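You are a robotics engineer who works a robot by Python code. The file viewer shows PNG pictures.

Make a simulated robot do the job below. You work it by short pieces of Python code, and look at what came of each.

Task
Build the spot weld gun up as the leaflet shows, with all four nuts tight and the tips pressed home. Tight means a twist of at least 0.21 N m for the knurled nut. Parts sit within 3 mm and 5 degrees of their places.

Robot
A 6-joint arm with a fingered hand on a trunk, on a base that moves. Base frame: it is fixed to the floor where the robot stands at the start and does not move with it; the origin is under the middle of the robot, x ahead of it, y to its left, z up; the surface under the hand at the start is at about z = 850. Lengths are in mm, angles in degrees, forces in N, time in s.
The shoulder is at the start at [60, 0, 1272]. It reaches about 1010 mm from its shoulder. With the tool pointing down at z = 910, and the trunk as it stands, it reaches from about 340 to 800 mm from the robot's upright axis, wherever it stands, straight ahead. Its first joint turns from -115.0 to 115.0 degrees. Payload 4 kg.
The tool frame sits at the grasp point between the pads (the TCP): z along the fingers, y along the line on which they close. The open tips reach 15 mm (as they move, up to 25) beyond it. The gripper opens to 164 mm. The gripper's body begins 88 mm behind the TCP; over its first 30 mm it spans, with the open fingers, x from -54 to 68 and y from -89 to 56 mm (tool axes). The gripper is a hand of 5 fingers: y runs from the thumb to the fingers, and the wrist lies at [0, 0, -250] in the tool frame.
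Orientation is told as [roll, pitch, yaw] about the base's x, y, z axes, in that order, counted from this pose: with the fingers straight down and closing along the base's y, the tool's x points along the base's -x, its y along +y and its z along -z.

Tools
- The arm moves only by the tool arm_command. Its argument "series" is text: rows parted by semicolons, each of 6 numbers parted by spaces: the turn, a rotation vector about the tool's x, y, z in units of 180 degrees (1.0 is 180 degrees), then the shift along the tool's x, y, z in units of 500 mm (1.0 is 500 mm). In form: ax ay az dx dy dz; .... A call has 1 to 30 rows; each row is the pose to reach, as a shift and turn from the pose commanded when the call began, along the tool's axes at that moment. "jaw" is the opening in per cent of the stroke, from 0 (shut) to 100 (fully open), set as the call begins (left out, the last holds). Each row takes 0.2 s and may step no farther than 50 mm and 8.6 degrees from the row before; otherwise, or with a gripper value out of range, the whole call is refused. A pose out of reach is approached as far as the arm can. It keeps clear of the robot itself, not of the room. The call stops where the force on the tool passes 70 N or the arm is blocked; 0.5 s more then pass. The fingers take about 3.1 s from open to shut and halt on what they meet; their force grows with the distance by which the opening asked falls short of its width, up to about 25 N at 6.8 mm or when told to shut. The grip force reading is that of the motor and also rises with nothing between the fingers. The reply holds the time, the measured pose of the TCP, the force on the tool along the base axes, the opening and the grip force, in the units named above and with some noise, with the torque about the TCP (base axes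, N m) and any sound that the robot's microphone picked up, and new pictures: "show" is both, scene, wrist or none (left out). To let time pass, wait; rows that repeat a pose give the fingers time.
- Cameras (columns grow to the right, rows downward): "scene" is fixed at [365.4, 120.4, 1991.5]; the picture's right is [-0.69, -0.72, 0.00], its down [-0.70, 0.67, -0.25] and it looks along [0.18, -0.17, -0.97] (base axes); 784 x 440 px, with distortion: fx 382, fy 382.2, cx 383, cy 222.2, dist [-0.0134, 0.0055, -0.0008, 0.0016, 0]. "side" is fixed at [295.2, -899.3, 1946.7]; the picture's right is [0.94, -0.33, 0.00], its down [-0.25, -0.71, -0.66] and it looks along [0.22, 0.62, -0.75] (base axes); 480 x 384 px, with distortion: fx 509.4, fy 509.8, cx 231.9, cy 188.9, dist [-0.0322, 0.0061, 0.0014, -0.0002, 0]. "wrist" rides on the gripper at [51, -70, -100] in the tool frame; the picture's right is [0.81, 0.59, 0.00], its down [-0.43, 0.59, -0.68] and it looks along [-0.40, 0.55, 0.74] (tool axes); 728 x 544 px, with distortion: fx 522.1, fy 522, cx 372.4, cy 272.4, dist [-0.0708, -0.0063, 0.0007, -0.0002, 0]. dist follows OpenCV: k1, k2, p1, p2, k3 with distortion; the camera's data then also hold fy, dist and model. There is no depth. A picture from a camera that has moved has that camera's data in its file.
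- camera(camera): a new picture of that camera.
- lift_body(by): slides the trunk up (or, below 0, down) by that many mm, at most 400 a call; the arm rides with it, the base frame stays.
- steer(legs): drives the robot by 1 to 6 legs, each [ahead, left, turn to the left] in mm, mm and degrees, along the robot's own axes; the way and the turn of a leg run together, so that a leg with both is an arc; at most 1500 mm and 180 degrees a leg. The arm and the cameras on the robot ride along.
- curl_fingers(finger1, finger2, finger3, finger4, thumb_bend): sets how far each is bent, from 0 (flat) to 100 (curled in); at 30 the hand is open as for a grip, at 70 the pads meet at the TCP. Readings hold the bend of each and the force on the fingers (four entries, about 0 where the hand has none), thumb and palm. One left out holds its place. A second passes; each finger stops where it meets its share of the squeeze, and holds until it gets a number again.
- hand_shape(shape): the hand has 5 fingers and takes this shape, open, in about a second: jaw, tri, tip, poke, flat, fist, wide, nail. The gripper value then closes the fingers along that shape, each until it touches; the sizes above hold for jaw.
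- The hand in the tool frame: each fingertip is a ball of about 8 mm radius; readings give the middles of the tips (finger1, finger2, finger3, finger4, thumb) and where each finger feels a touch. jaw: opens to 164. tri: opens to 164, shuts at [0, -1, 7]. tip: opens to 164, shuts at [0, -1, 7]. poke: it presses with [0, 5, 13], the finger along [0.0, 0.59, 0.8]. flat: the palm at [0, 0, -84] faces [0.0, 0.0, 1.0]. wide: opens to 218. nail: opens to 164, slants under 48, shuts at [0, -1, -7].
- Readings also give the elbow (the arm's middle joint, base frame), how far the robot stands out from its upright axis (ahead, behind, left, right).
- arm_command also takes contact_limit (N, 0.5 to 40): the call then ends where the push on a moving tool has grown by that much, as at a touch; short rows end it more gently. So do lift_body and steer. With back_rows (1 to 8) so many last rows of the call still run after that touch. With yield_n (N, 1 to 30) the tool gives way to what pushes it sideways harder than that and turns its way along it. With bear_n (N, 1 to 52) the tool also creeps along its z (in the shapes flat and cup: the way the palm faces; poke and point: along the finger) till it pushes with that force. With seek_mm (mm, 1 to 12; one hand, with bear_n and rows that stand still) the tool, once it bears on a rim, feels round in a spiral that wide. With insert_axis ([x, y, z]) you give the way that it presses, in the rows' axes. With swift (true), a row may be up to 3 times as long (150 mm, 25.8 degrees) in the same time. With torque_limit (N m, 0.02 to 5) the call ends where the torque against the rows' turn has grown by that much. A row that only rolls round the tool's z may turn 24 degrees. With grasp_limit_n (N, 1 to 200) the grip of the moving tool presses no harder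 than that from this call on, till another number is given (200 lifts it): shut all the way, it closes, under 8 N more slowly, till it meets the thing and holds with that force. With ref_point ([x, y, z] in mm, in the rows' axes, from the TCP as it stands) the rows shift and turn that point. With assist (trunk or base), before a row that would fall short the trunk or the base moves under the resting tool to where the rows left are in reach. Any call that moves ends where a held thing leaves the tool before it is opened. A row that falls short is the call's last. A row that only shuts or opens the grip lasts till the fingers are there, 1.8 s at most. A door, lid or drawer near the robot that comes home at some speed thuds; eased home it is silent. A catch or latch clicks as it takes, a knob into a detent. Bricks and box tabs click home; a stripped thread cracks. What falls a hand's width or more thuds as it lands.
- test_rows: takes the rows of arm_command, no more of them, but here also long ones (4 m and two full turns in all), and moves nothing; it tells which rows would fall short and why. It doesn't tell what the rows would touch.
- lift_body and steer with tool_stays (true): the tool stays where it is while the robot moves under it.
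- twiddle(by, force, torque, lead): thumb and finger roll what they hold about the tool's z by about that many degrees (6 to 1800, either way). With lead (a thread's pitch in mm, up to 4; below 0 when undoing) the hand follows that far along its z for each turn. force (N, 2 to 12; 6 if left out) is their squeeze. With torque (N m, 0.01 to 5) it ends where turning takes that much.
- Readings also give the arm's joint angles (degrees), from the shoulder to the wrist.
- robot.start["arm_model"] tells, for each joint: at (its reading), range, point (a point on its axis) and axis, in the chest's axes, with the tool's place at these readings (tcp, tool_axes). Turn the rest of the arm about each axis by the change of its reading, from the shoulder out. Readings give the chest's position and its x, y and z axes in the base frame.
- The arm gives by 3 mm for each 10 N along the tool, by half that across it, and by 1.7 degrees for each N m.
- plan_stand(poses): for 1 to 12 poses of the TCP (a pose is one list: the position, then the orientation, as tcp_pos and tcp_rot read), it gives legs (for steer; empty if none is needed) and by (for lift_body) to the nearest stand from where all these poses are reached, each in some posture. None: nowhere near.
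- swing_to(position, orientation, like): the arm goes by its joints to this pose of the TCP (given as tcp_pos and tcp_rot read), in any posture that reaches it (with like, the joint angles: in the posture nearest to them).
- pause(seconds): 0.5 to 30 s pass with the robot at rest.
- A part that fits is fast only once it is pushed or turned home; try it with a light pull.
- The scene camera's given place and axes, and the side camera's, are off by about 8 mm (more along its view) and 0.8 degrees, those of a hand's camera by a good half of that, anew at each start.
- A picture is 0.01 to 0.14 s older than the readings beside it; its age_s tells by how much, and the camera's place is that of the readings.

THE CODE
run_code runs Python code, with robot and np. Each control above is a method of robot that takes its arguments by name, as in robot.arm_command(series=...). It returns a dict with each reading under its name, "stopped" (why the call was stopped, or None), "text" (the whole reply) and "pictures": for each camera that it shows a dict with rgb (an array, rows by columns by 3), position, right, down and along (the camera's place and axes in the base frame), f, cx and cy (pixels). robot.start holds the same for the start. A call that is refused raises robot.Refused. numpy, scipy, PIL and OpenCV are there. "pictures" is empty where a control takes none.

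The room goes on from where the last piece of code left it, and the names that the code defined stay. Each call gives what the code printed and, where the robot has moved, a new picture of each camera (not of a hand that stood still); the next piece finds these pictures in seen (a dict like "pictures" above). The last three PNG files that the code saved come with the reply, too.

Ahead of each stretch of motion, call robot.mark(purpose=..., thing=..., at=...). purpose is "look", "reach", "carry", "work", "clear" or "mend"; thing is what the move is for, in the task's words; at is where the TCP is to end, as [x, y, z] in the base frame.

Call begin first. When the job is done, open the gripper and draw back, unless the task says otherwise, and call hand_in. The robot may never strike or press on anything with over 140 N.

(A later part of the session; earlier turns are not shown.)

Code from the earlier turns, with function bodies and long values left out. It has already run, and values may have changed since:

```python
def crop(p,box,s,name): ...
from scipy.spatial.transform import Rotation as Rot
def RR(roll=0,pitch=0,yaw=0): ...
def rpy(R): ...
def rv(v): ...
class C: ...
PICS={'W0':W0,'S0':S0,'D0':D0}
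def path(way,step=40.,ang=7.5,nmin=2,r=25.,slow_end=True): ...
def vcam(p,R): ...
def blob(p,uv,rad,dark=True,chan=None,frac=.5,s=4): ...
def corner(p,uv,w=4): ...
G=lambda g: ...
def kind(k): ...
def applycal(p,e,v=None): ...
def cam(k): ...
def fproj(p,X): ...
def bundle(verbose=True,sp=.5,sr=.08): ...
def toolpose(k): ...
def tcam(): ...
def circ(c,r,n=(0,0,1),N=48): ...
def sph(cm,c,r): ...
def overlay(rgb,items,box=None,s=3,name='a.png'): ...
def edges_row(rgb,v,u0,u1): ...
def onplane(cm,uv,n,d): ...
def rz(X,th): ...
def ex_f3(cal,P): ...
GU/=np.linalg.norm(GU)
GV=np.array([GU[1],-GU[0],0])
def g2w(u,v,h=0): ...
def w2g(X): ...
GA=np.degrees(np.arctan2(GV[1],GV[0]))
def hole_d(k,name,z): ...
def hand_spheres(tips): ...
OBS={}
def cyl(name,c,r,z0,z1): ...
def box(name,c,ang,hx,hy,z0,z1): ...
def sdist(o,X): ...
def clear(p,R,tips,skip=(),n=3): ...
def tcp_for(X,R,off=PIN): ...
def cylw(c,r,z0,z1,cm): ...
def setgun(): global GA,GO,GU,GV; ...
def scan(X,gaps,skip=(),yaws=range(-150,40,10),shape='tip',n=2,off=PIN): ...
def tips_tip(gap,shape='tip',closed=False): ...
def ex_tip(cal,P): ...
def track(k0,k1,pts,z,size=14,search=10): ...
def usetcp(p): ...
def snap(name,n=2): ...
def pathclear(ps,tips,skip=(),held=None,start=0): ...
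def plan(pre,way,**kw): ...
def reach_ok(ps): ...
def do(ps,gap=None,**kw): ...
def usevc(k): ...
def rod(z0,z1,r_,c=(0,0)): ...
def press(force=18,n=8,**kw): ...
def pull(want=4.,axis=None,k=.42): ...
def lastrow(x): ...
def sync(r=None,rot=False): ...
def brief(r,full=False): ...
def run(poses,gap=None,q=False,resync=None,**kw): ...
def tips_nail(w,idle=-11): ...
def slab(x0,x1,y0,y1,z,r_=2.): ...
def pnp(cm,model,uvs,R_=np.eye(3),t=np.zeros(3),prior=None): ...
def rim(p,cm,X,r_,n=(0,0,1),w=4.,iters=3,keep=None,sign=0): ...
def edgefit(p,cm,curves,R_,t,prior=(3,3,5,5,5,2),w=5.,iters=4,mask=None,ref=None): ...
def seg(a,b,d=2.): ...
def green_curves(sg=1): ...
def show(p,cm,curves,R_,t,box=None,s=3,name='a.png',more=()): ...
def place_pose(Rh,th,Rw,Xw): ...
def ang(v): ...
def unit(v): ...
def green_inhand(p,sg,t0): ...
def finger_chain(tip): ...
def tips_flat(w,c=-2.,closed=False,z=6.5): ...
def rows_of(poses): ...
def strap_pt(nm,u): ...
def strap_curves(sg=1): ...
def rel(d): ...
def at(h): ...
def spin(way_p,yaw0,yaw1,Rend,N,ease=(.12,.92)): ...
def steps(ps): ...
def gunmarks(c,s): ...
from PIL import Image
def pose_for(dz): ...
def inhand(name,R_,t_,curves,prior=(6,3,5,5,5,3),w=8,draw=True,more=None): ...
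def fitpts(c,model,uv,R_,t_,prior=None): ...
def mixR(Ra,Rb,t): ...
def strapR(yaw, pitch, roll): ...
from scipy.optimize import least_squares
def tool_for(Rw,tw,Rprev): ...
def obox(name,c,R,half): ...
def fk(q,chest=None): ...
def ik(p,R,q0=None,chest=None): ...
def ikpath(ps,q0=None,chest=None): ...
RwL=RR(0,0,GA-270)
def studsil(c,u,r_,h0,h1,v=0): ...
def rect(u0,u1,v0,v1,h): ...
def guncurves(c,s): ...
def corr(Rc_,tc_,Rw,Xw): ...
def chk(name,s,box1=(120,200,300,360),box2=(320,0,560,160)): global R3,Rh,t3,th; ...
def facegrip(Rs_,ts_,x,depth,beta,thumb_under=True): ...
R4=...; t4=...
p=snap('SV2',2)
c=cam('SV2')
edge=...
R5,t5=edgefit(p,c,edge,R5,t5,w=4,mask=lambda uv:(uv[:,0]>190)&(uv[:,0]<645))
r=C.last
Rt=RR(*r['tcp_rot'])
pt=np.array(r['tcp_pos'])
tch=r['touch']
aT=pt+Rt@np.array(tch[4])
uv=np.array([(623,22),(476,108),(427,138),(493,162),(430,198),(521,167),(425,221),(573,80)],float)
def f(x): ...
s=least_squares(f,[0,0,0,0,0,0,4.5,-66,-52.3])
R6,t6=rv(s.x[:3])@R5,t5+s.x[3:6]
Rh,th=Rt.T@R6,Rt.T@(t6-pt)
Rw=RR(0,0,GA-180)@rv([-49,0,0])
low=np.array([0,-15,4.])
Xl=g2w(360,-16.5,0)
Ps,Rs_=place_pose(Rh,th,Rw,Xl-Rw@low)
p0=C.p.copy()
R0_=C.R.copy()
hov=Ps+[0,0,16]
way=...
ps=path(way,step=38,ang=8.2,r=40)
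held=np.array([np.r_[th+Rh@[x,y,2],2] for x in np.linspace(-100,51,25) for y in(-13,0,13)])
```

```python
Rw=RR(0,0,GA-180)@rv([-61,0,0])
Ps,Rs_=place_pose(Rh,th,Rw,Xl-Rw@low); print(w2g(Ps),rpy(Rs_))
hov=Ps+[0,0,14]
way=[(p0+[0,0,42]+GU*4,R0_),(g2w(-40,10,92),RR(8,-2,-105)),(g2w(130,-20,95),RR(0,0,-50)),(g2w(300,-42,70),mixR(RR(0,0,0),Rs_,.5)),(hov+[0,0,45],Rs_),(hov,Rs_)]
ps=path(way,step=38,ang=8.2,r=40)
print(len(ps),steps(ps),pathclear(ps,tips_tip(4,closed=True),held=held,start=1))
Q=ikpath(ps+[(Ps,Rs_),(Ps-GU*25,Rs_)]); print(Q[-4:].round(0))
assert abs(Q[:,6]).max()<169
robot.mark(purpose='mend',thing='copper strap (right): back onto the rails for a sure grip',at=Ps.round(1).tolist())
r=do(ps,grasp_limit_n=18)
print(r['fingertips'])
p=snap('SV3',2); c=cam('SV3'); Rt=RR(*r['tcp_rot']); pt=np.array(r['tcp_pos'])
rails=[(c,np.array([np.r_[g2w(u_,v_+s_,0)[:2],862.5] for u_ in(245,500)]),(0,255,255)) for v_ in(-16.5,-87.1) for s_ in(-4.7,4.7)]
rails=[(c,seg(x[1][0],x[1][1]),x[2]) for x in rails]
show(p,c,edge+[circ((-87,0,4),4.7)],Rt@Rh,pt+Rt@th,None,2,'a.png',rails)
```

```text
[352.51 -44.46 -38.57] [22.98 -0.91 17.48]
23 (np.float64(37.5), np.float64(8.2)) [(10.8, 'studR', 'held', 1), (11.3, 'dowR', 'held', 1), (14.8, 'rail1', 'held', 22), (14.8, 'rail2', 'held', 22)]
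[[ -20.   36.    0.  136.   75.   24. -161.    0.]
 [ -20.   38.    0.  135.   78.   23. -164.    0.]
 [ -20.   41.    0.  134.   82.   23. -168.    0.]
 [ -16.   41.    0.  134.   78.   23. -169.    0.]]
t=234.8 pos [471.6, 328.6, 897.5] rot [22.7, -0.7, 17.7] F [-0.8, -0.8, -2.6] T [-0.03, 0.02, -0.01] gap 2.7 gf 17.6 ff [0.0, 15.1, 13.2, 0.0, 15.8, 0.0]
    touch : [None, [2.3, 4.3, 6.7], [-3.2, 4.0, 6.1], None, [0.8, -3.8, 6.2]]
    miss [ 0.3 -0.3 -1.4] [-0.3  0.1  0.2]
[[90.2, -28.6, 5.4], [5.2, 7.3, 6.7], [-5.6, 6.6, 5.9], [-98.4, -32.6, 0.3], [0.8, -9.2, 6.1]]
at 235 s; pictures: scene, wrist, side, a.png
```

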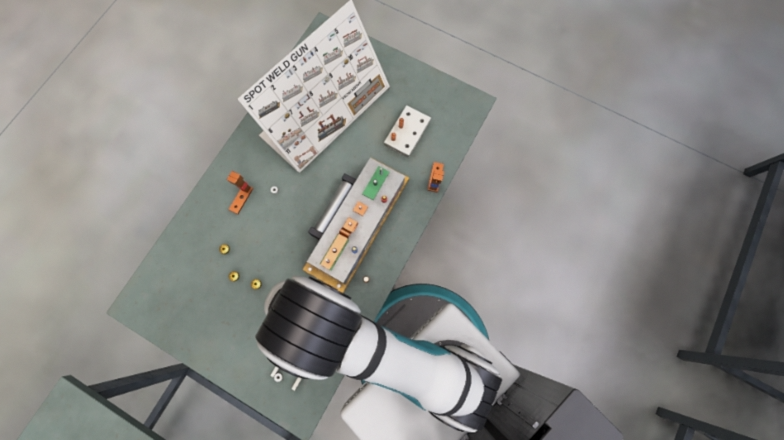

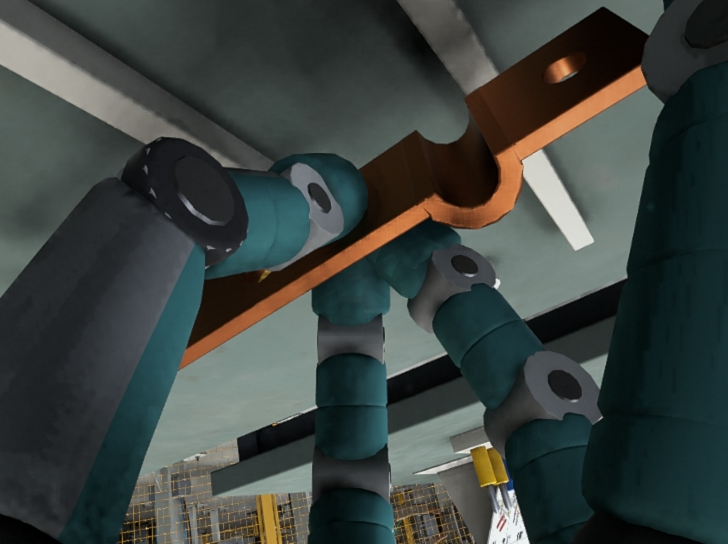

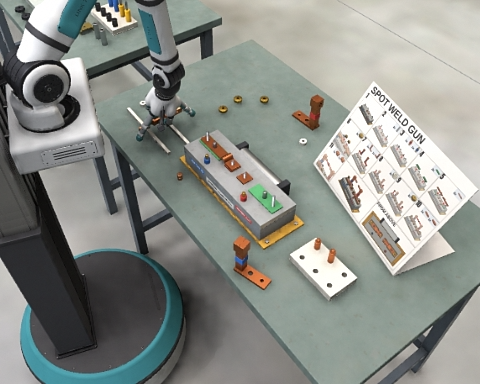

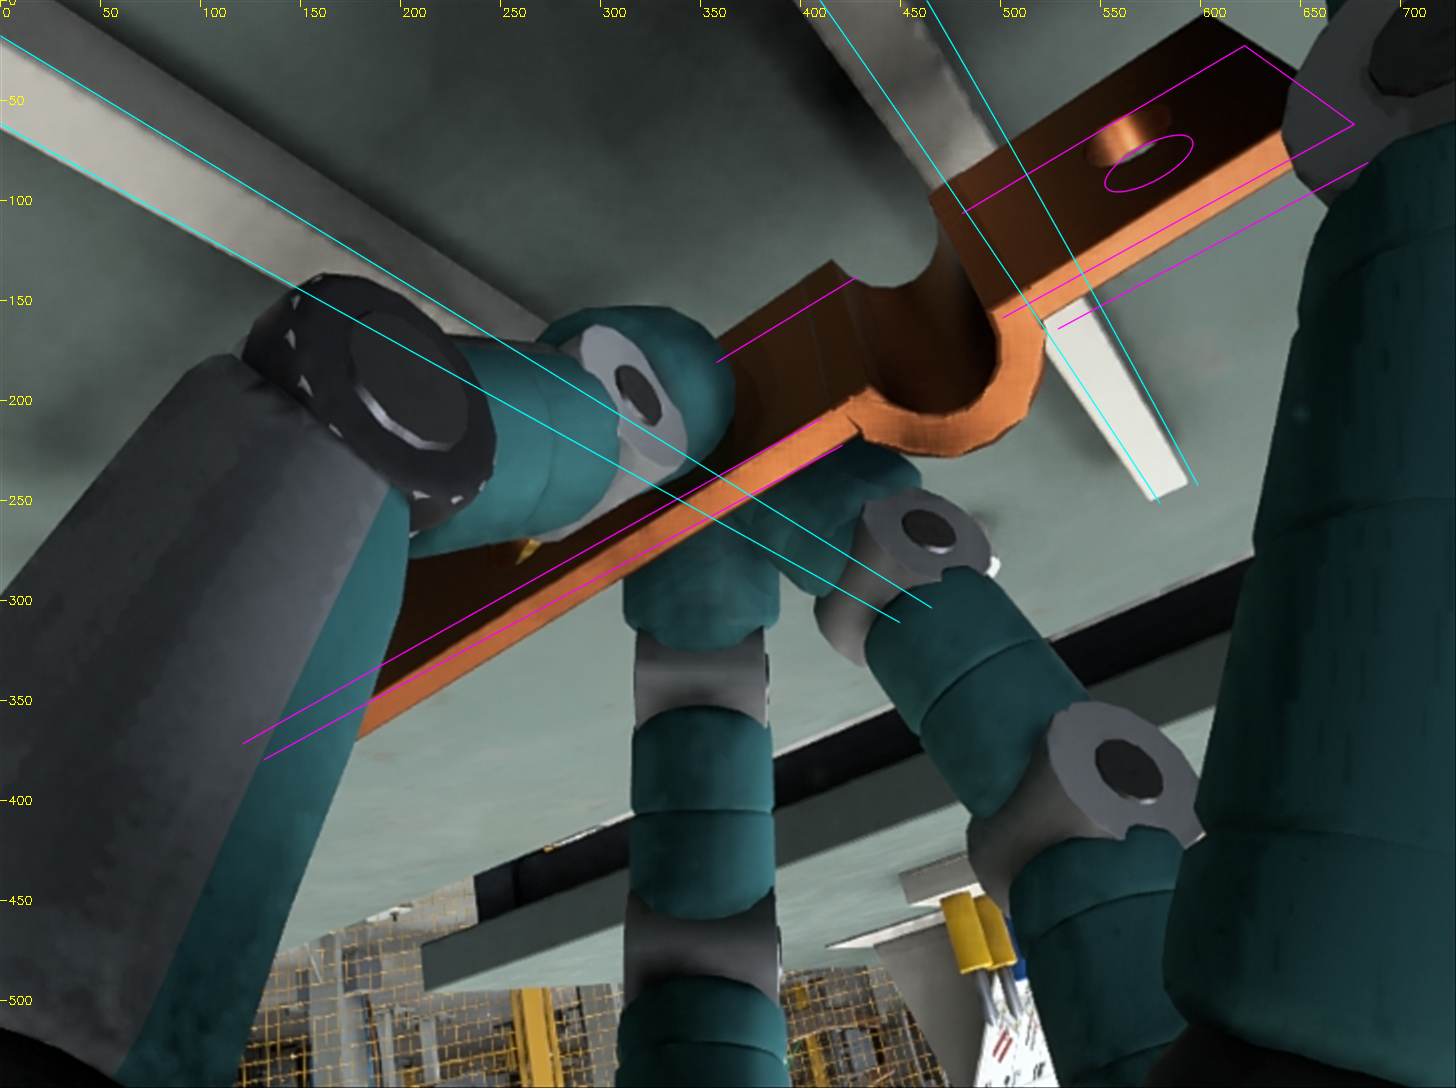

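```python
aT=pt+Rt@np.array(r['touch'][4]); R5,t5=Rt@Rh,pt+Rt@th
uv=np.array([(604,8),(464,98),(416,130),(494,156),(433,196),(521,161),(430,218),(564,67)],float)
M=np.array([(-102.5,-15,4),(-66,-15,4),(-52,-15,4),(-66,15,4),(-52,15,4),(-71,15,0),(-47.4,15,0),(-87,0,4)])
def f(x):
    R_=rv(x[:3])@R5; t_=t5+x[3:6]; e=[]
    for (u_,v_),zz in(((186,349),4),((180,369),0)):
        L=fproj(c,np.array([t_+R_@[0,15,zz],t_+R_@[50,15,zz]])); d=unit(L[1]-L[0]); w_=np.array([u_,v_])-L[0]; e.append(d[0]*w_[1]-d[1]*w_[0])
    return np.r_[(fproj(c,M@R_.T+t_)-uv).ravel(),e,((R_.T@(aT-t_))[2]-4.2)*3]
s=least_squares(f,np.zeros(6)); print(s.fun.round(1))
R6,t6=rv(s.x[:3])@R5,t5+s.x[3:6]; Rh,th=Rt.T@R6,Rt.T@(t6-pt)
print('contacts',[(Rh.T@(np.array(q)-th)).round(1) for q in r['touch'] if q],'roll',np.degrees(np.arcsin(R6[2,1])))
for x in (-70,0): X=t6+R6@[x,-15,4]; print(x,w2g(X).round(1),X[2].round(1))
```

```text
[-1.3 -1.6  0.9  0.   1.4  0.  -0.9  2.3  1.5 -1.4  2.9 -2.2 -3.7 -0.  -0.7  2.8  0.9 -0.6 -0.6]
contacts [array([-30.4,   2.4,  -4.1]), array([-24.9,   2.8,  -3.8]), array([-28.9,   2.8,   4. ])] roll 67.76355986563696
-70 [357.8 -85.  -52.1] 871.4
0 [357.5 -15.1 -47.9] 875.6
at 235 s; pictures: none, as the robot has not moved
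```

```python
p0=C.p.copy()-GV*.3
r=run([(p0-[0,0,d],C.R) for d in(4,7.5,10,11.5,12.5)],contact_limit=4,resync=False)
p0=C.p.copy(); R0_=C.R.copy()
Rup=RR(0,0,GA-8)
ps=[(p0,R0_),(p0-GU*2-[0,0,1],R0_),(p0-GU*6-[0,0,3],R0_),(p0-GU*11-[0,0,5],R0_),(p0-GU*17-[0,0,5],R0_),(p0-GU*23-[0,0,3],R0_)]
print(pathclear(ps,tips_tip(20)),ikpath(ps)[-1].round(0))
r=run(ps,gap=19,resync=False)
p=snap('SV4',2); crop(p,(0,0,728,544),2,'a.png')
```

```text
t=236.1 pos [470.8, 328.0, 885.9] rot [22.9, -0.8, 17.6] F [-0.3, 0.6, 0.4] T [0.02, 0.07, 0.01] gap 2.7 gf 18.2 ff [0.0, 16.2, 0.0, 0.1, 15.9, 0.0]
    touch : [None, [2.7, 4.1, 7.4], None, None, [0.3, -4.7, 5.6]]
    miss [-0.2 -0.8 -0.5] [-0.1  0.1  0.1]
[(9.7, 'table', 'f5.2', 3), (14.2, 'rail1', 'f3.2', 3)] [ -16.   41.    0.  134.   79.   24. -169.    0.]
t=238.6 pos [478.4, 306.9, 880.7] rot [22.9, -0.8, 17.5] F [0.3, 0.6, 0.5] T [0.02, 0.0, -0.02] gap 18.6 gf 0.0 ff [0.0, 0.0, 0.1, 0.0, 0.1, 0.0]
    miss [ 0.6  0.  -2.7] [-0.1  0.1  0. ]
at 239 s; pictures: scene, wrist, side, a.png
```

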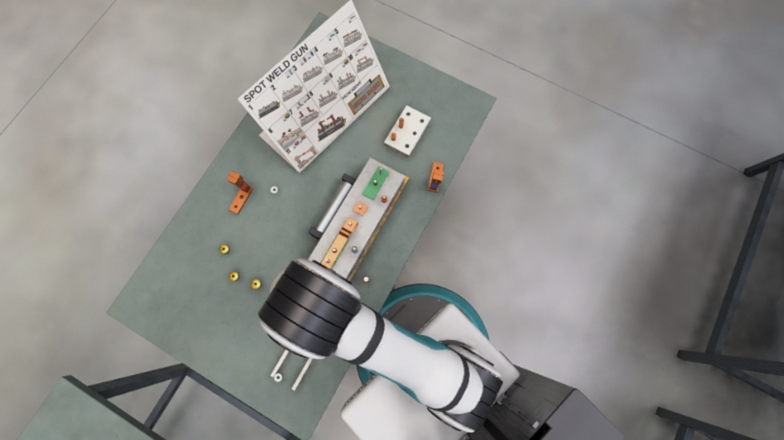

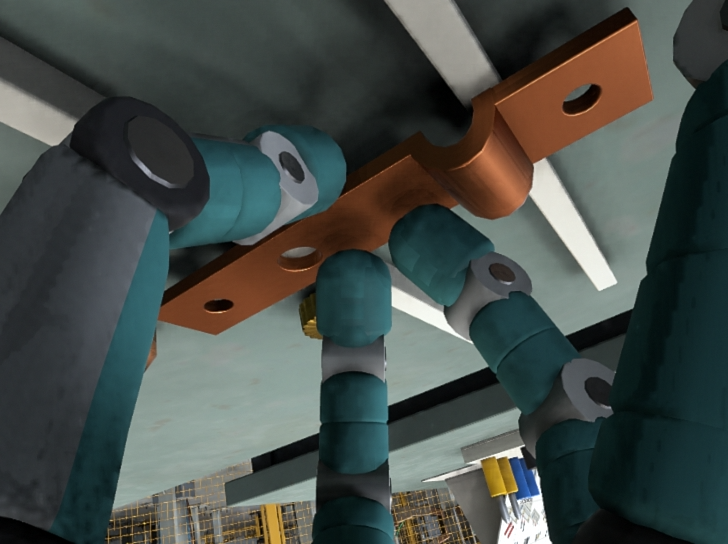

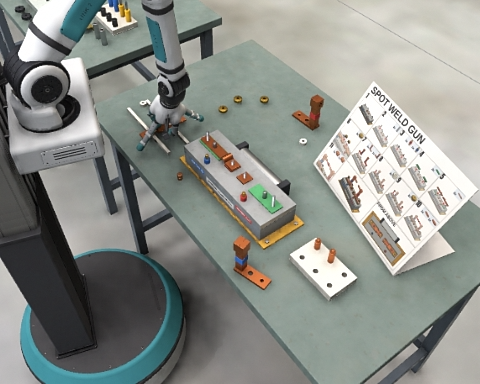

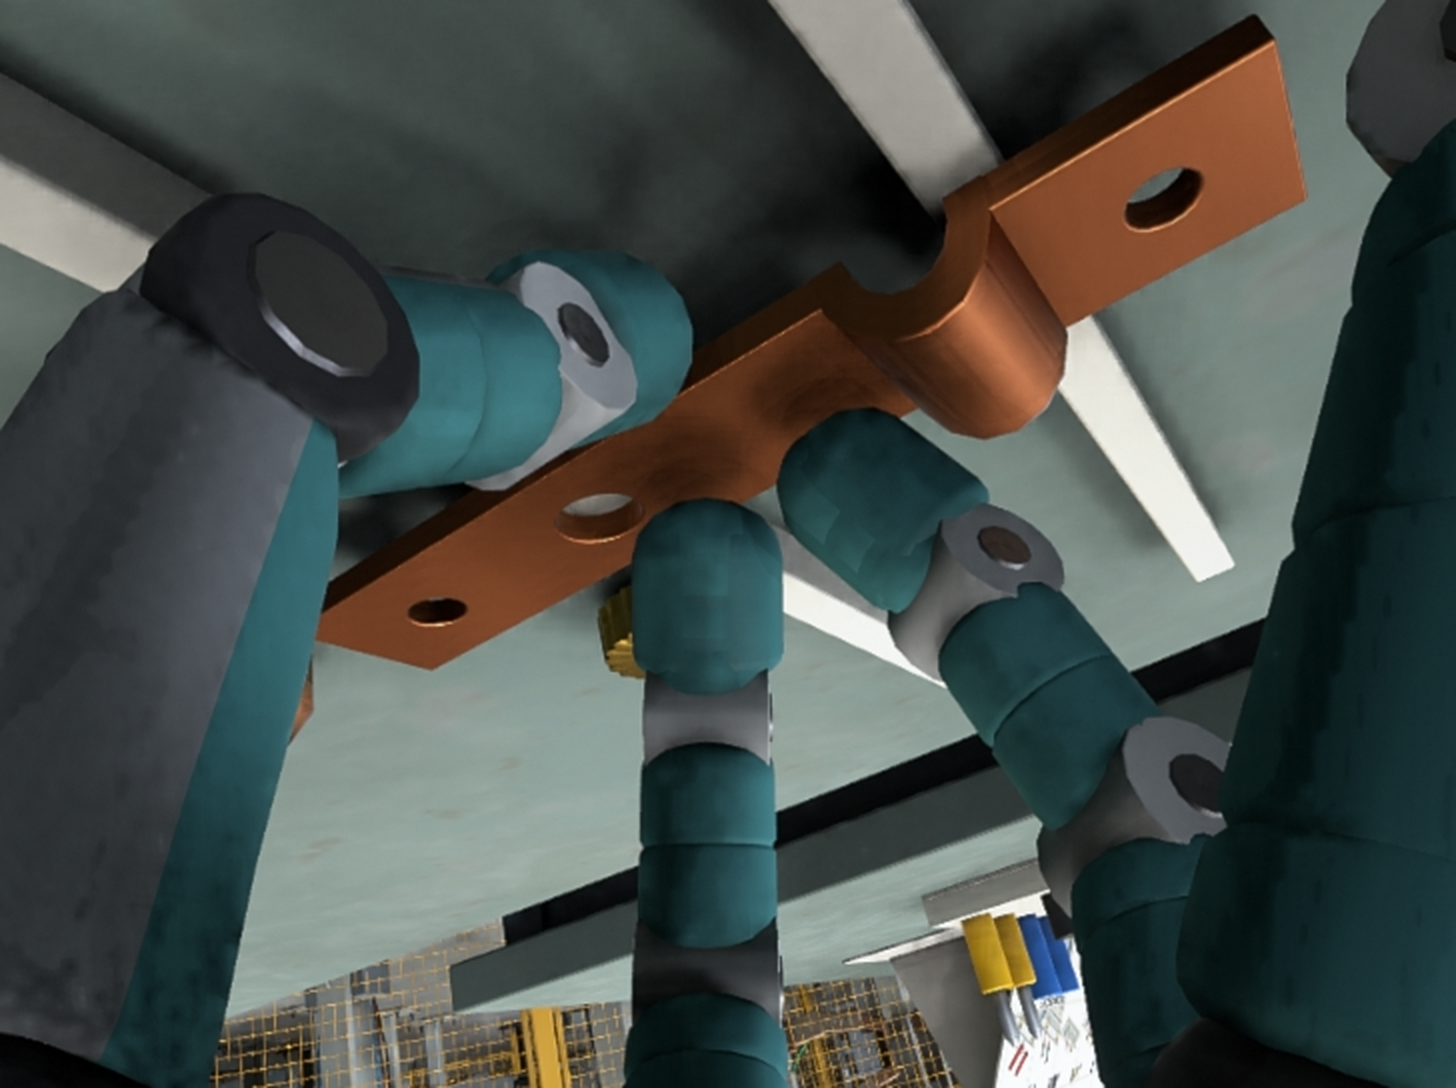

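```python
c=cam('SV4'); Rs=RR(0,0,GA-180); ts=g2w(343,-16,0); ts[2]=866.5
R4,t4=fitpts(c,[(0,0,0),(35,0,0),(-87,0,0),(-102.5,15,0),(-102.5,-15,0),(53,-15,0)],[(300,258.5),(219,305.5),(582,99),(637,20),(652.5,98),(216,334)],Rs,ts,prior=[3,3,10,20,20,5])
R4,t4=edgefit(p,c,strap_curves(1),R4,t4,w=3)
print(w2g(t4),t4,rpy(R4))
yaw=rpy(R4)[2]; Rs=RR(0,0,yaw); ts=np.r_[t4[:2],867.3]
obox('s2',ts+Rs@[-24.75,0,2],Rs,[77.75,15,2]); obox('s2h',ts+Rs@[-59.2,0,-3],Rs,[11,15,7])
Pg=ts+Rs@np.array([-30,0,0])-Rs@np.array([0,-3,2.2]); print(clear(Pg,Rs,tips_tip(37.5),skip=('s2','s2h'),n=4),clear(Pg,Rs,tips_flat(30,-3,True),skip=('s2','s2h'),n=4))
robot.mark(purpose='reach',thing='copper strap (right)',at=Pg.round(1).tolist())
p0=C.p.copy(); R0_=C.R.copy(); top=Pg+[0,0,42]; Rv=RR(0,0,yaw+168)
ps=[(p0+(top-p0)*[a,a,b],mixR(R0_,Rv,c_)) for a,b,c_ in((0,.25,.05),(.15,.6,.3),(.5,.9,.58),(.85,1,.85),(1,1,1))]+[(top,Rv@rv([0,0,a])) for a in(20,43.5,67,90.5,114,137.5,157,168)]+[(Pg+[0,0,30],Rs),(Pg+[0,0,23],Rs)]
print(steps(ps),pathclear(ps,tips_tip(37)),ikpath(ps)[[0,2,4,-1]].round(0))
r=do(ps,gap=37.5); print(r['fingertips'],r['joint angles'])
Rh,th,R3,t3=inhand('SV5',Rs,ts,strap_curves(1),w=12,prior=(2,2,3,5,5,3))
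print('strap top in tool',[(th+Rh@q).round(1) for q in ([-18,15,0],[-42,15,0],[-30,-15,0])],Rot.from_matrix(Rh).as_rotvec(degrees=True))
```

```text
res [ 0.   0.2 -0.2 -0.1 -0.1 -0.3  0.2 -0.1 -0.1  0.3  0.3 -0. ]
edgefit n 264 rot [0.97 0.46 0.06] t [499.64 329.75 865.16] med 0.25 sd [0.19 0.14 0.21 0.08 0.13 0.09]
[344.92 -17.15 -58.33] [499.64 329.75 865.16] [   0.24   -0.27 -162.66]
[(0.2, 'rail1', 'f2.2'), (4.3, 'table', 'f5.2'), (7.4, 'rail2', 'f3.2'), (11.2, 'tipP', 'f1.2')] [(1.1, 'rail1', 'f2.2'), (4.1, 'table', 'f1.2'), (8.4, 'rail2', 'f3.2'), (18.9, 'tipP', 'f1.2')]
(np.float64(12.0), np.float64(23.5)) [(3.1, 's2h', 'f2.2', 0), (10.8, 'table', 'f5.2', 0), (12.0, 's2', 'f5.2', 14)] [[ -17.   39.    0.  134.   77.   22. -166.    0.]
 [ -27.   33.    0.  136.   50.   12. -122.    0.]
 [ -34.   33.    0.  134.    0.   13.  -61.    0.]
 [ -34.   36.    0.  133.    0.   11.  107.    0.]]
t=242.4 pos [472.3, 318.6, 891.8] rot [0.0, 0.0, -162.6] F [0.4, -0.1, -0.7] T [0.0, -0.01, 0.01] gap 37.1 gf 0.0 ff [0.0, 0.1, 0.0, 0.1, 0.0, 0.0]
    miss [ 0.4  0.7 -0.7] [0.  0.  0.1]
[[109.6, -34.4, -7.2], [15.3, 20.7, 7.6], [-15.8, 21.5, 5.8], [-112.2, -35.3, -10.5], [0.1, -26.3, 6.5]] [-34.1, 36.3, 0.0, 133.4, 0.1, 10.1, 106.6]
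edgefit n 267 rot [ 0.83  0.35 -0.28] t [499.66 331.87 867.18] med 0.28 sd [0.33 0.12 0.08 0.07 0.09 0.2 ]
strap top in tool [array([12. , 10.4, 24.8]), array([-12. ,  10.3,  24.8]), array([  0.2, -19.7,  24.3])] [ 0.89 -0.09  0.34]
at 242 s; pictures: scene, wrist, side, a.png
```

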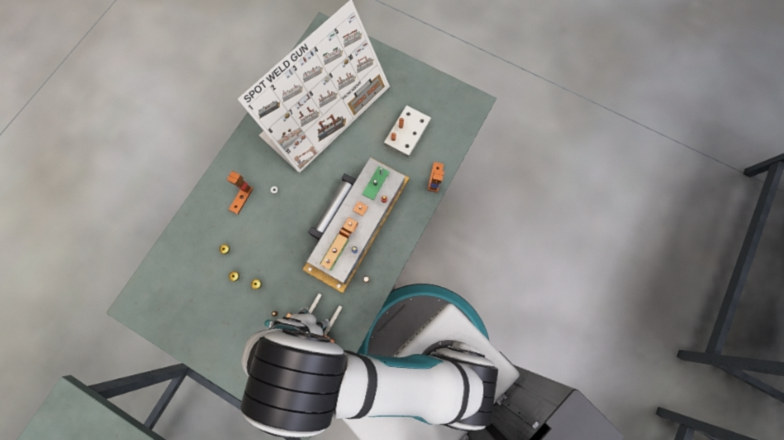

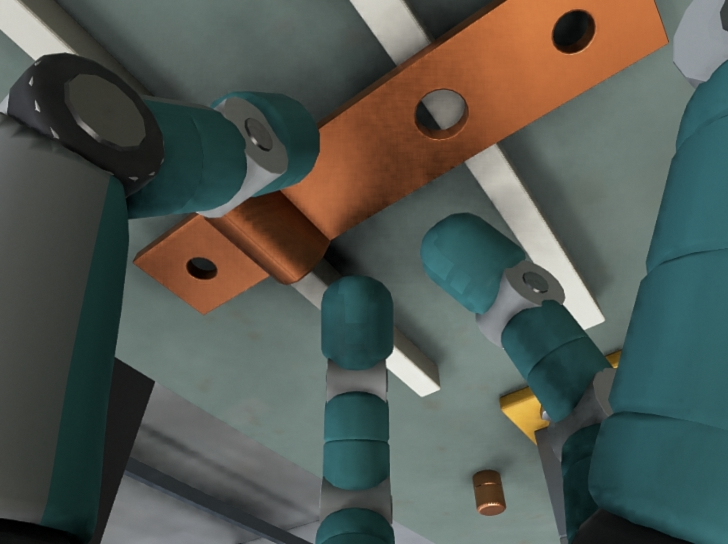

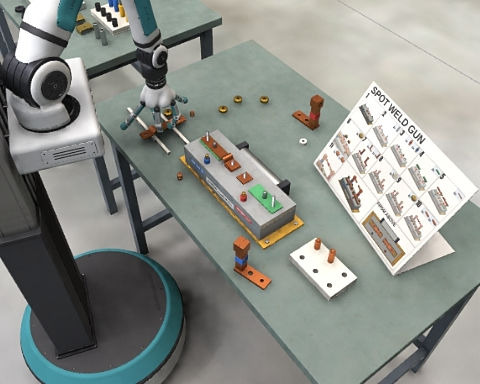

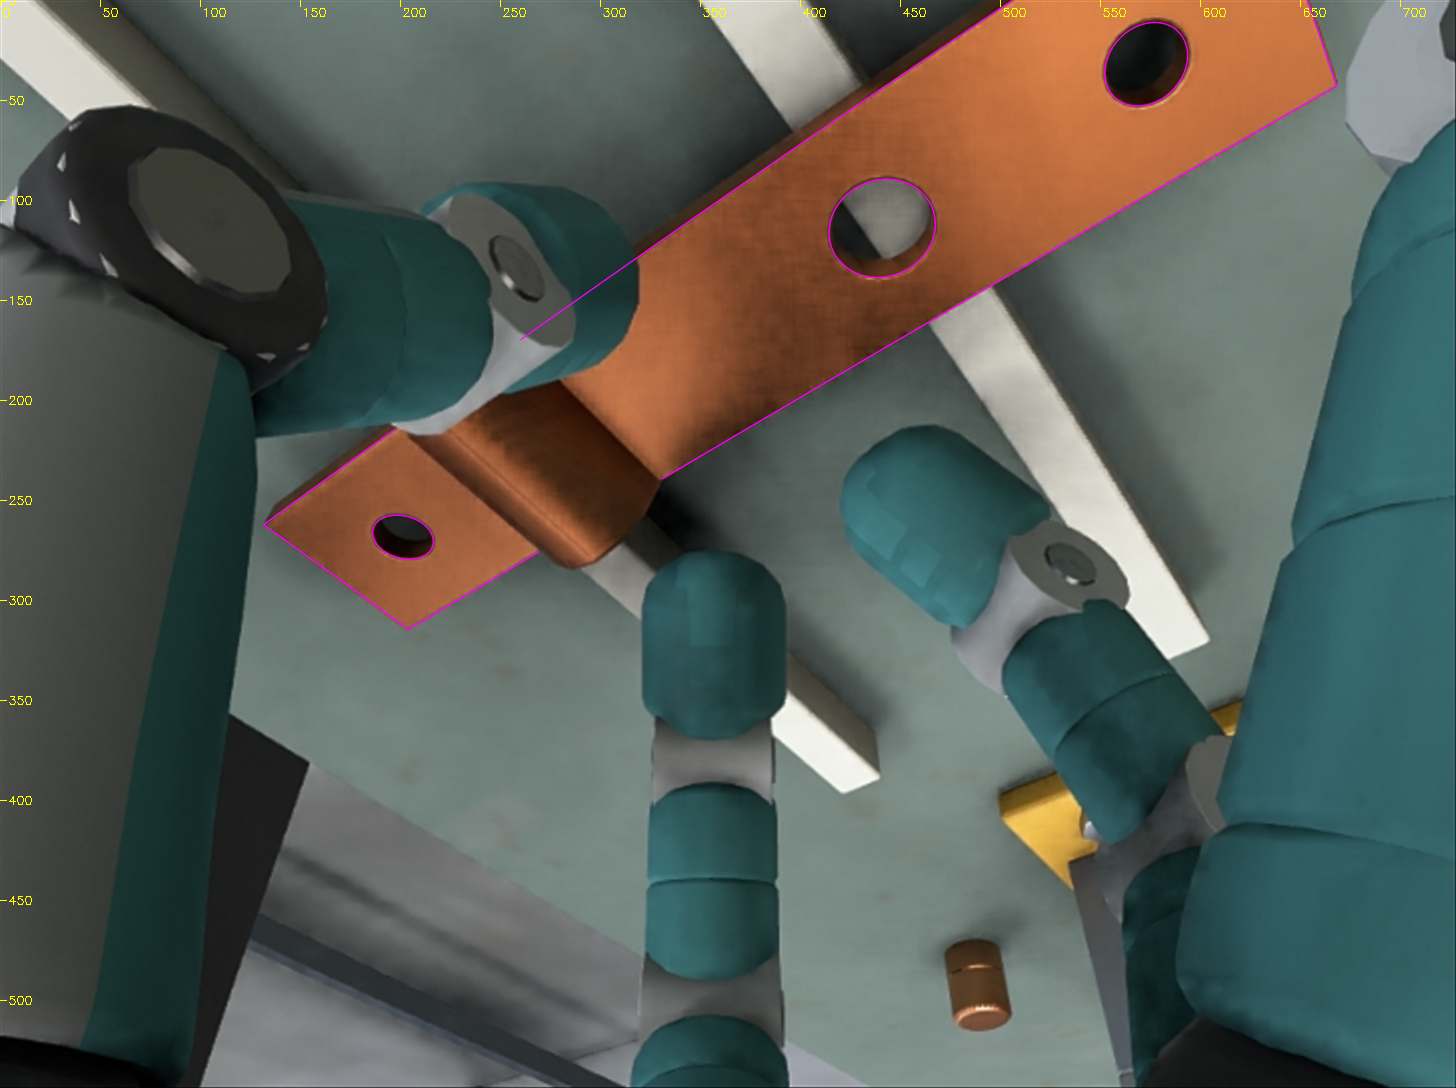

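```python
mid=th+Rh@[-28.6,0,0]; Rn=C.R@rv([0,0,.3]); Pn=C.p+C.R@(mid-np.array([0,-3.0,1.7])); ax=C.R[:,2]
r=run([(Pn-ax*d,Rn) for d in(17,11,5.5,2,0)],contact_limit=4,resync=False)
print(r['fingertips'])
Rh,th,R3,t3=inhand('SV6',R3,t3,strap_curves(1),w=8,prior=(2,2,3,5,5,3))
print('strap top in tool',[(th+Rh@q).round(1) for q in ([-17,15,0],[-40,15,0],[-28.6,-15,0])],Rot.from_matrix(Rh).as_rotvec(degrees=True))
```

```text
t=244.2 pos [472.6, 321.6, 871.2] rot [0.1, -0.1, -163.1] F [0.3, 0.5, 0.3] T [-0.02, 0.04, -0.04] gap 37.1 gf 0.1 ff [0.1, 0.0, 0.1, 0.0, 0.1, 0.0]
    miss [-0.4  1.4  1.9] [-0.1  0.1 -0.1]
[[109.6, -34.4, -7.2], [15.3, 20.7, 7.6], [-15.8, 21.5, 5.8], [-112.2, -35.3, -10.5], [0.1, -26.3, 6.5]]
edgefit n 262 rot [ 0.08 -0.2   0.08] t [499.39 332.27 869.33] med 0.29 sd [0.27 0.1  0.09 0.06 0.13 0.21]
strap top in tool [array([11.8, 12.6,  2.1]), array([-11.2,  12.7,   2.2]), array([  0.1, -17.3,   1.7])] [ 1.01  0.22 -0.25]
at 244 s; pictures: scene, wrist, side, a.png
```

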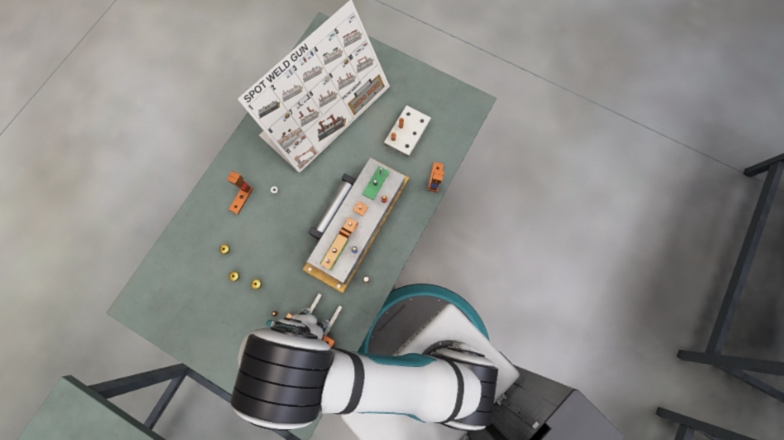

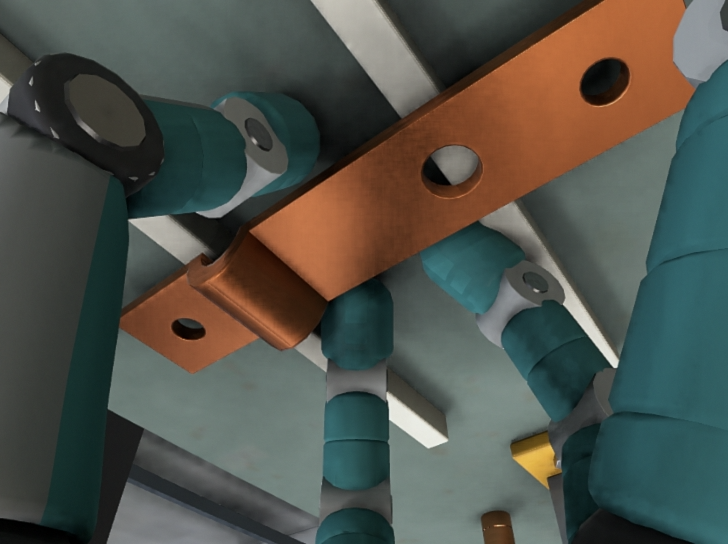

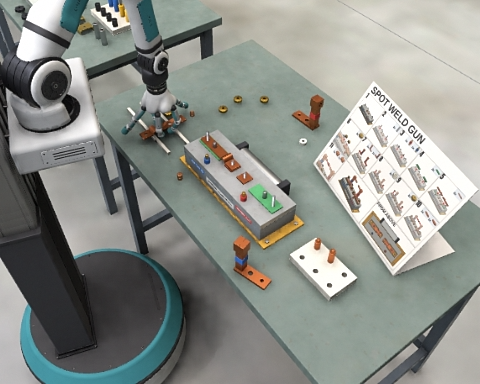

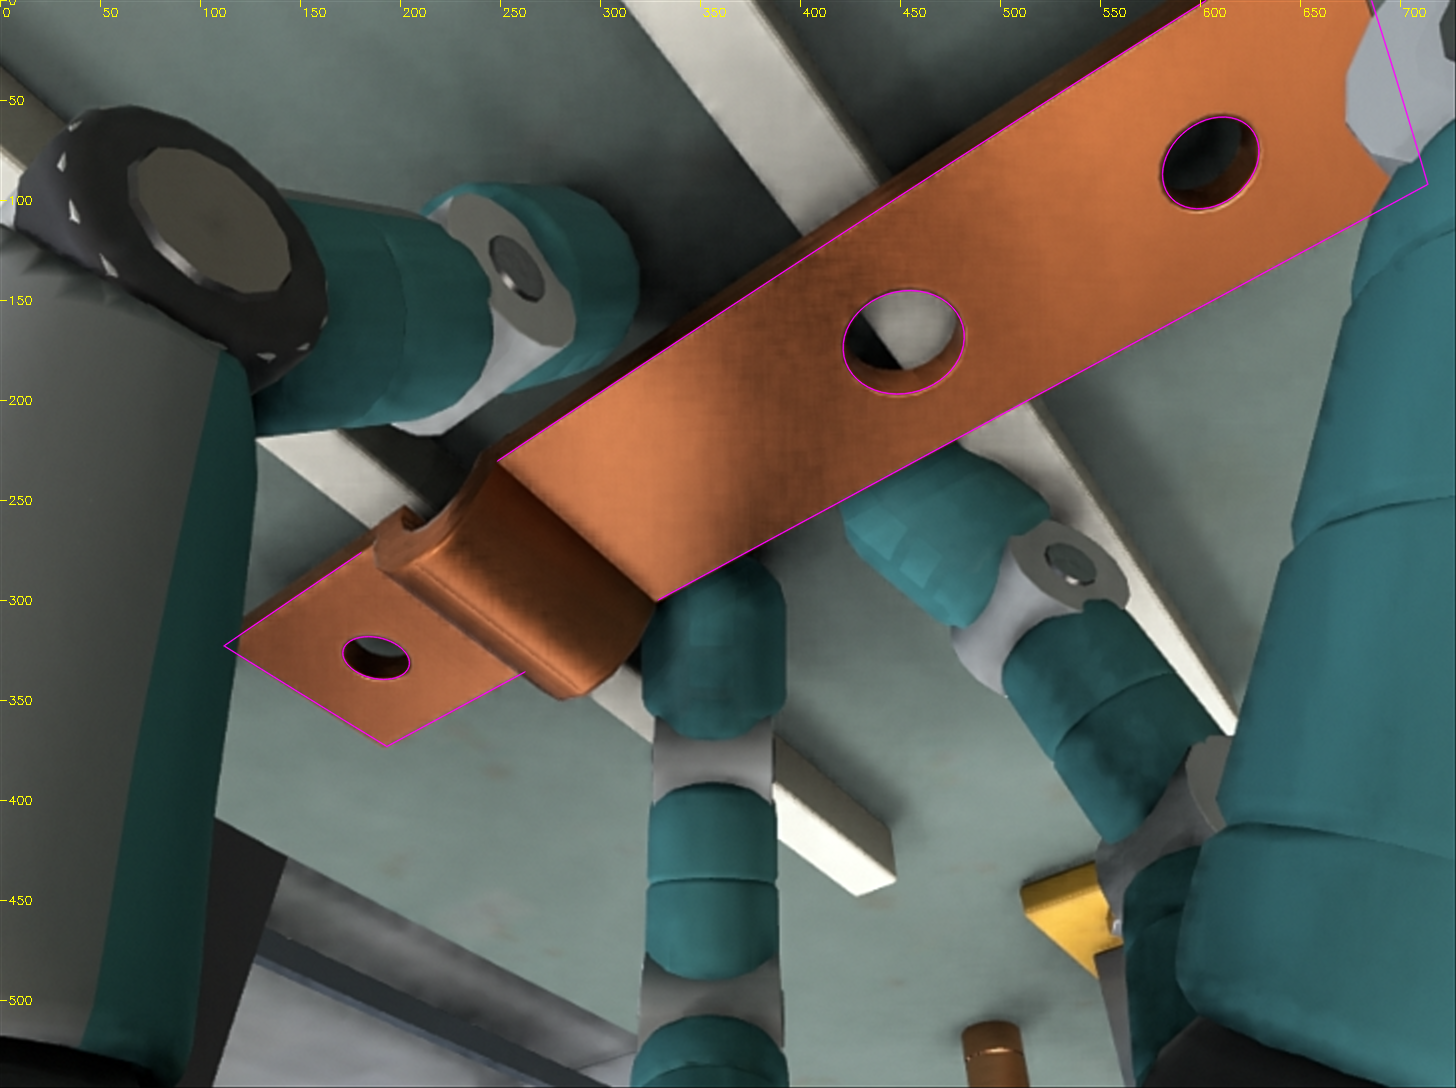

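```python
r=run([(C.p,C.R)]*2,gap=0,grasp_limit_n=16,resync=False); print(r['fingertips'])
Rh,th,R3,t3=inhand('SV7',R3,t3,strap_curves(1),w=4.5,prior=(2,2,3,5,5,1),draw=True)
print('strap top in tool',[(th+Rh@q).round(1) for q in ([-17,15,0],[-40,15,0],[-28.6,-15,0])],Rot.from_matrix(Rh).as_rotvec(degrees=True))
```

```text
t=245.9 pos [472.7, 320.7, 869.3] rot [0.1, -0.1, -163.1] F [0.0, 0.0, 1.1] T [-0.01, 0.01, 0.01] gap 30.7 gf 16.1 ff [0.0, 8.3, 6.9, 0.0, 15.0, 0.0]
    mean force : [0.2, -0.09, 0.22]
    touch : [None, [11.2, 13.0, 5.9], [-12.5, 13.7, 4.9], None, [0.0, -17.3, 5.6]]
    miss [-0.3  0.5 -0. ] [-0.1  0.1 -0.1]
[[96.8, -31.7, 1.9], [11.1, 18.2, 6.7], [-12.4, 17.8, 5.3], [-99.9, -31.3, -0.3], [0.4, -21.6, 5.7]]
edgefit n 226 rot [-1.48 -0.28  0.1 ] t [499.24 331.6  867.22] med 0.28 sd [0.36 0.12 0.1  0.06 0.15 0.27]
strap top in tool [array([11.7, 12.4,  1.9]), array([-11.3,  12.5,   1.9]), array([ -0.1, -17.5,   2.2])] [-0.48  0.06 -0.35]
at 246 s; pictures: scene, wrist, side, a.png
```

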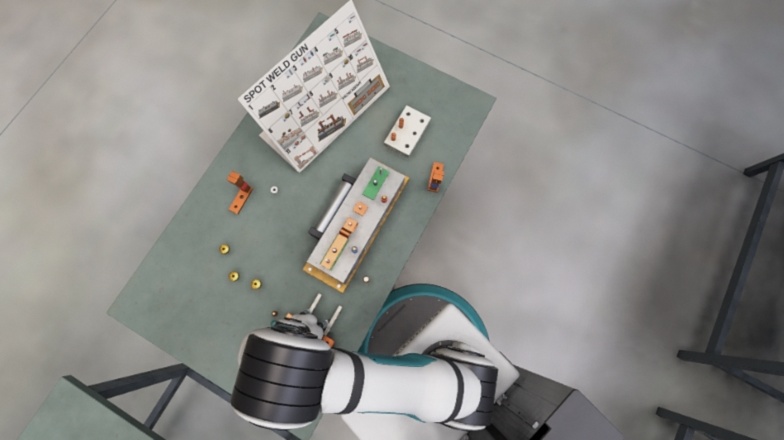

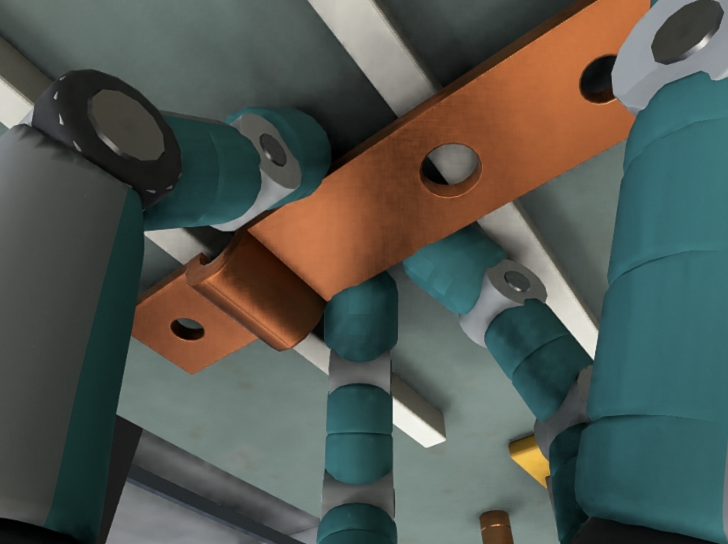

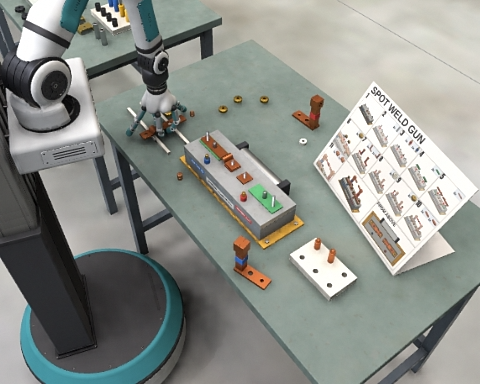

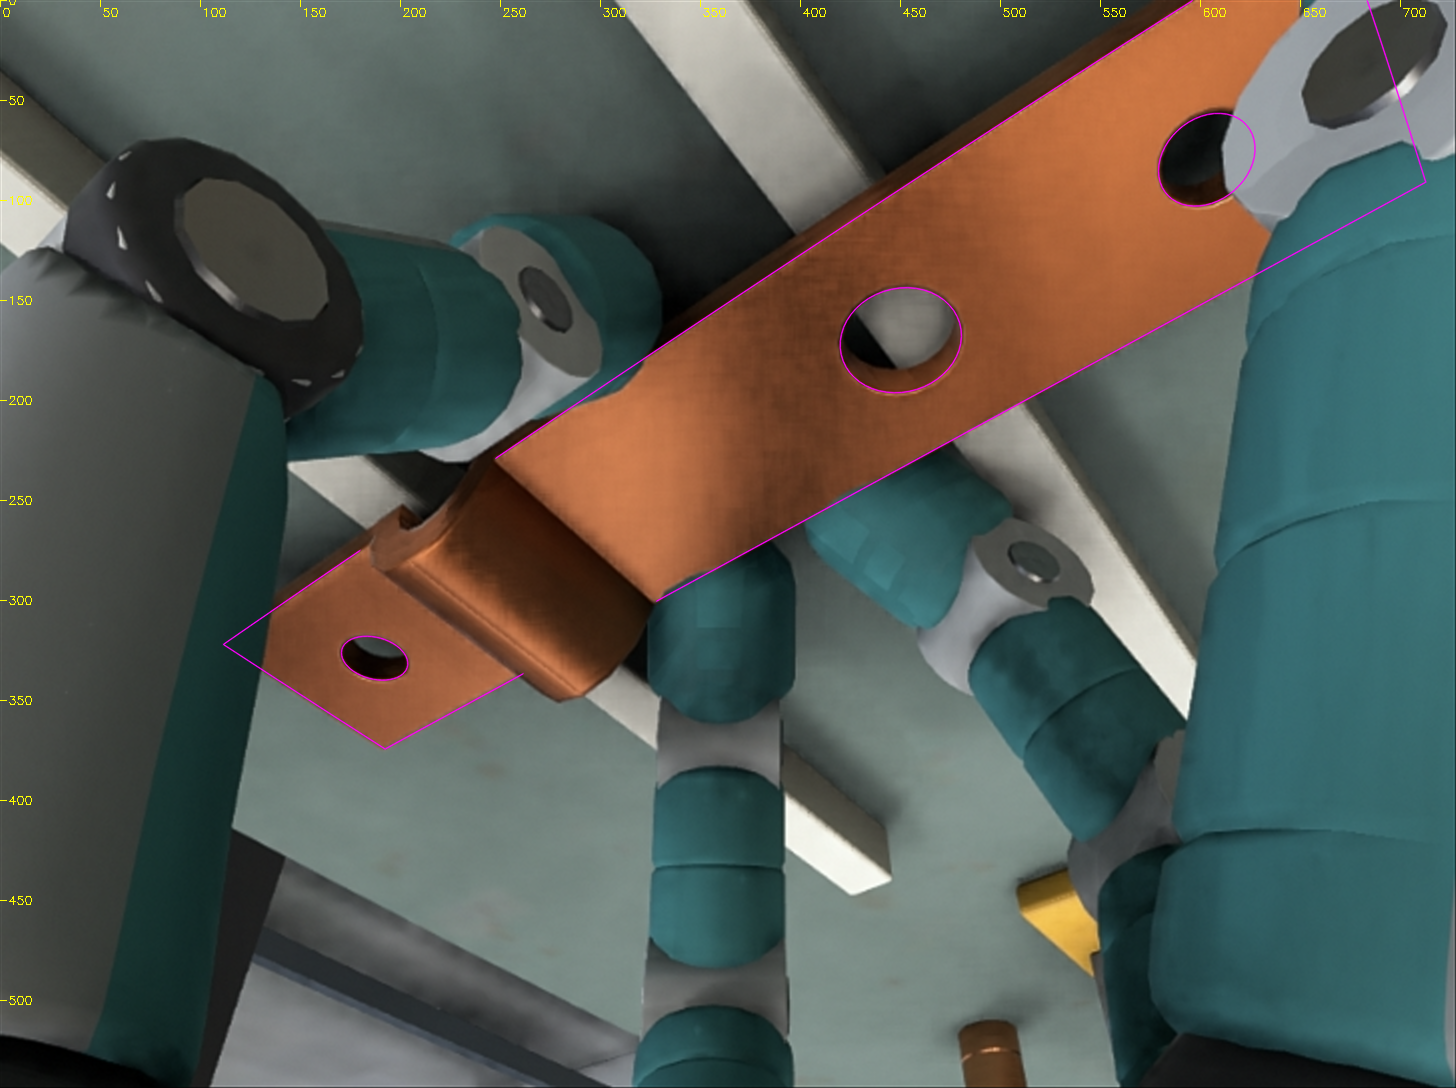

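```python
for k in('s2','s2h'): OBS.pop(k,None)
Pt,Rt_=place_pose(Rh,th,RwL,g2w(-115,0,54)); print(w2g(Pt),rpy(Rt_))
robot.mark(purpose='carry',thing='copper strap (right)',at=place_pose(Rh,th,RwL,g2w(-115,0,17))[0].round(1).tolist())
p0=C.p.copy(); R0_=C.R.copy()
ps=path([(p0+[0,0,45],mixR(R0_,Rt_,.02)),(g2w(285,-35,72),mixR(R0_,Rt_,.25)),(g2w(-60,-5,72),mixR(R0_,Rt_,.97)),(Pt,Rt_)],step=38,ang=8.3,r=45)
held=np.array([np.r_[th+Rh@[x,y,2],2] for x in np.linspace(-100,51,25) for y in(-13,0,13)])
print(len(ps),steps(ps),pathclear(ps,tips_flat(30,-3,True),skip=('rail1','rail2','table'),held=held),pathclear(ps,tips_flat(30,-3,False),skip=('rail1','rail2','table')))
r=do(ps,resync=False)
chk('SV8',-1)
p=PICS['SV8']; c=cam('SV8'); it=[(c,x,(255,0,255)) for x in guncurves(c,-1)]
Image.fromarray(overlay(p['rgb'],it,(320,0,560,160),6,None)).save('b.png'); Image.fromarray(overlay(p['rgb'],it,(120,200,300,360),6,None)).save('c.png')
```

```text
[-86.42  -2.56  56.03] [ -0.48  -0.06 106.85]
16 (np.float64(35.4), np.float64(7.7)) [(5.7, 'studR', 'held', 15), (12.9, 'studL', 'f5.2', 8), (17.6, 'tipP', 'f1.2', 0), (22.1, 'fitR2', 'f3.2', 15)] [(12.9, 'studL', 'f5.2', 8), (15.1, 'tipP', 'f1.2', 0), (22.1, 'fitR2', 'f3.2', 15), (22.7, 'dowR', 'f2.2', 15)]
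t=249.9 pos [640.7, -77.6, 980.4] rot [-0.5, 0.1, 107.0] F [-0.4, -0.3, -2.7] T [0.0, 0.04, -0.02] gap 30.4 gf 15.7 ff [0.1, 9.3, 8.5, 0.0, 17.8, 0.1]
    touch : [None, [13.6, 12.4, 6.5], [-13.1, 12.3, 7.0], None, [-0.2, -17.6, 5.8]]
    miss [-0.5  0.4  0.9] [-0.2 -0.1  0.1]
edgefit n 226 rot [-0.62 -0.7   0.68] t [ 653.11 -104.09  978.74] med 0.3 sd [0.11 0.33 0.1  0.13 0.06 0.22]
strap top in tool [array([11.2, 11.2,  2. ]), array([-12.8,  11.6,   2.4]), array([ -1.3, -18.6,   2.2])] [ 0.01  0.85 -1.03]
holes [array([-28. ,  -0.1,  48.8]), array([-115. ,    1.2,   50.3]), array([-150. ,    1.7,   50.8])]
at 250 s; pictures: scene, wrist, side, a.png, b.png, c.png
```

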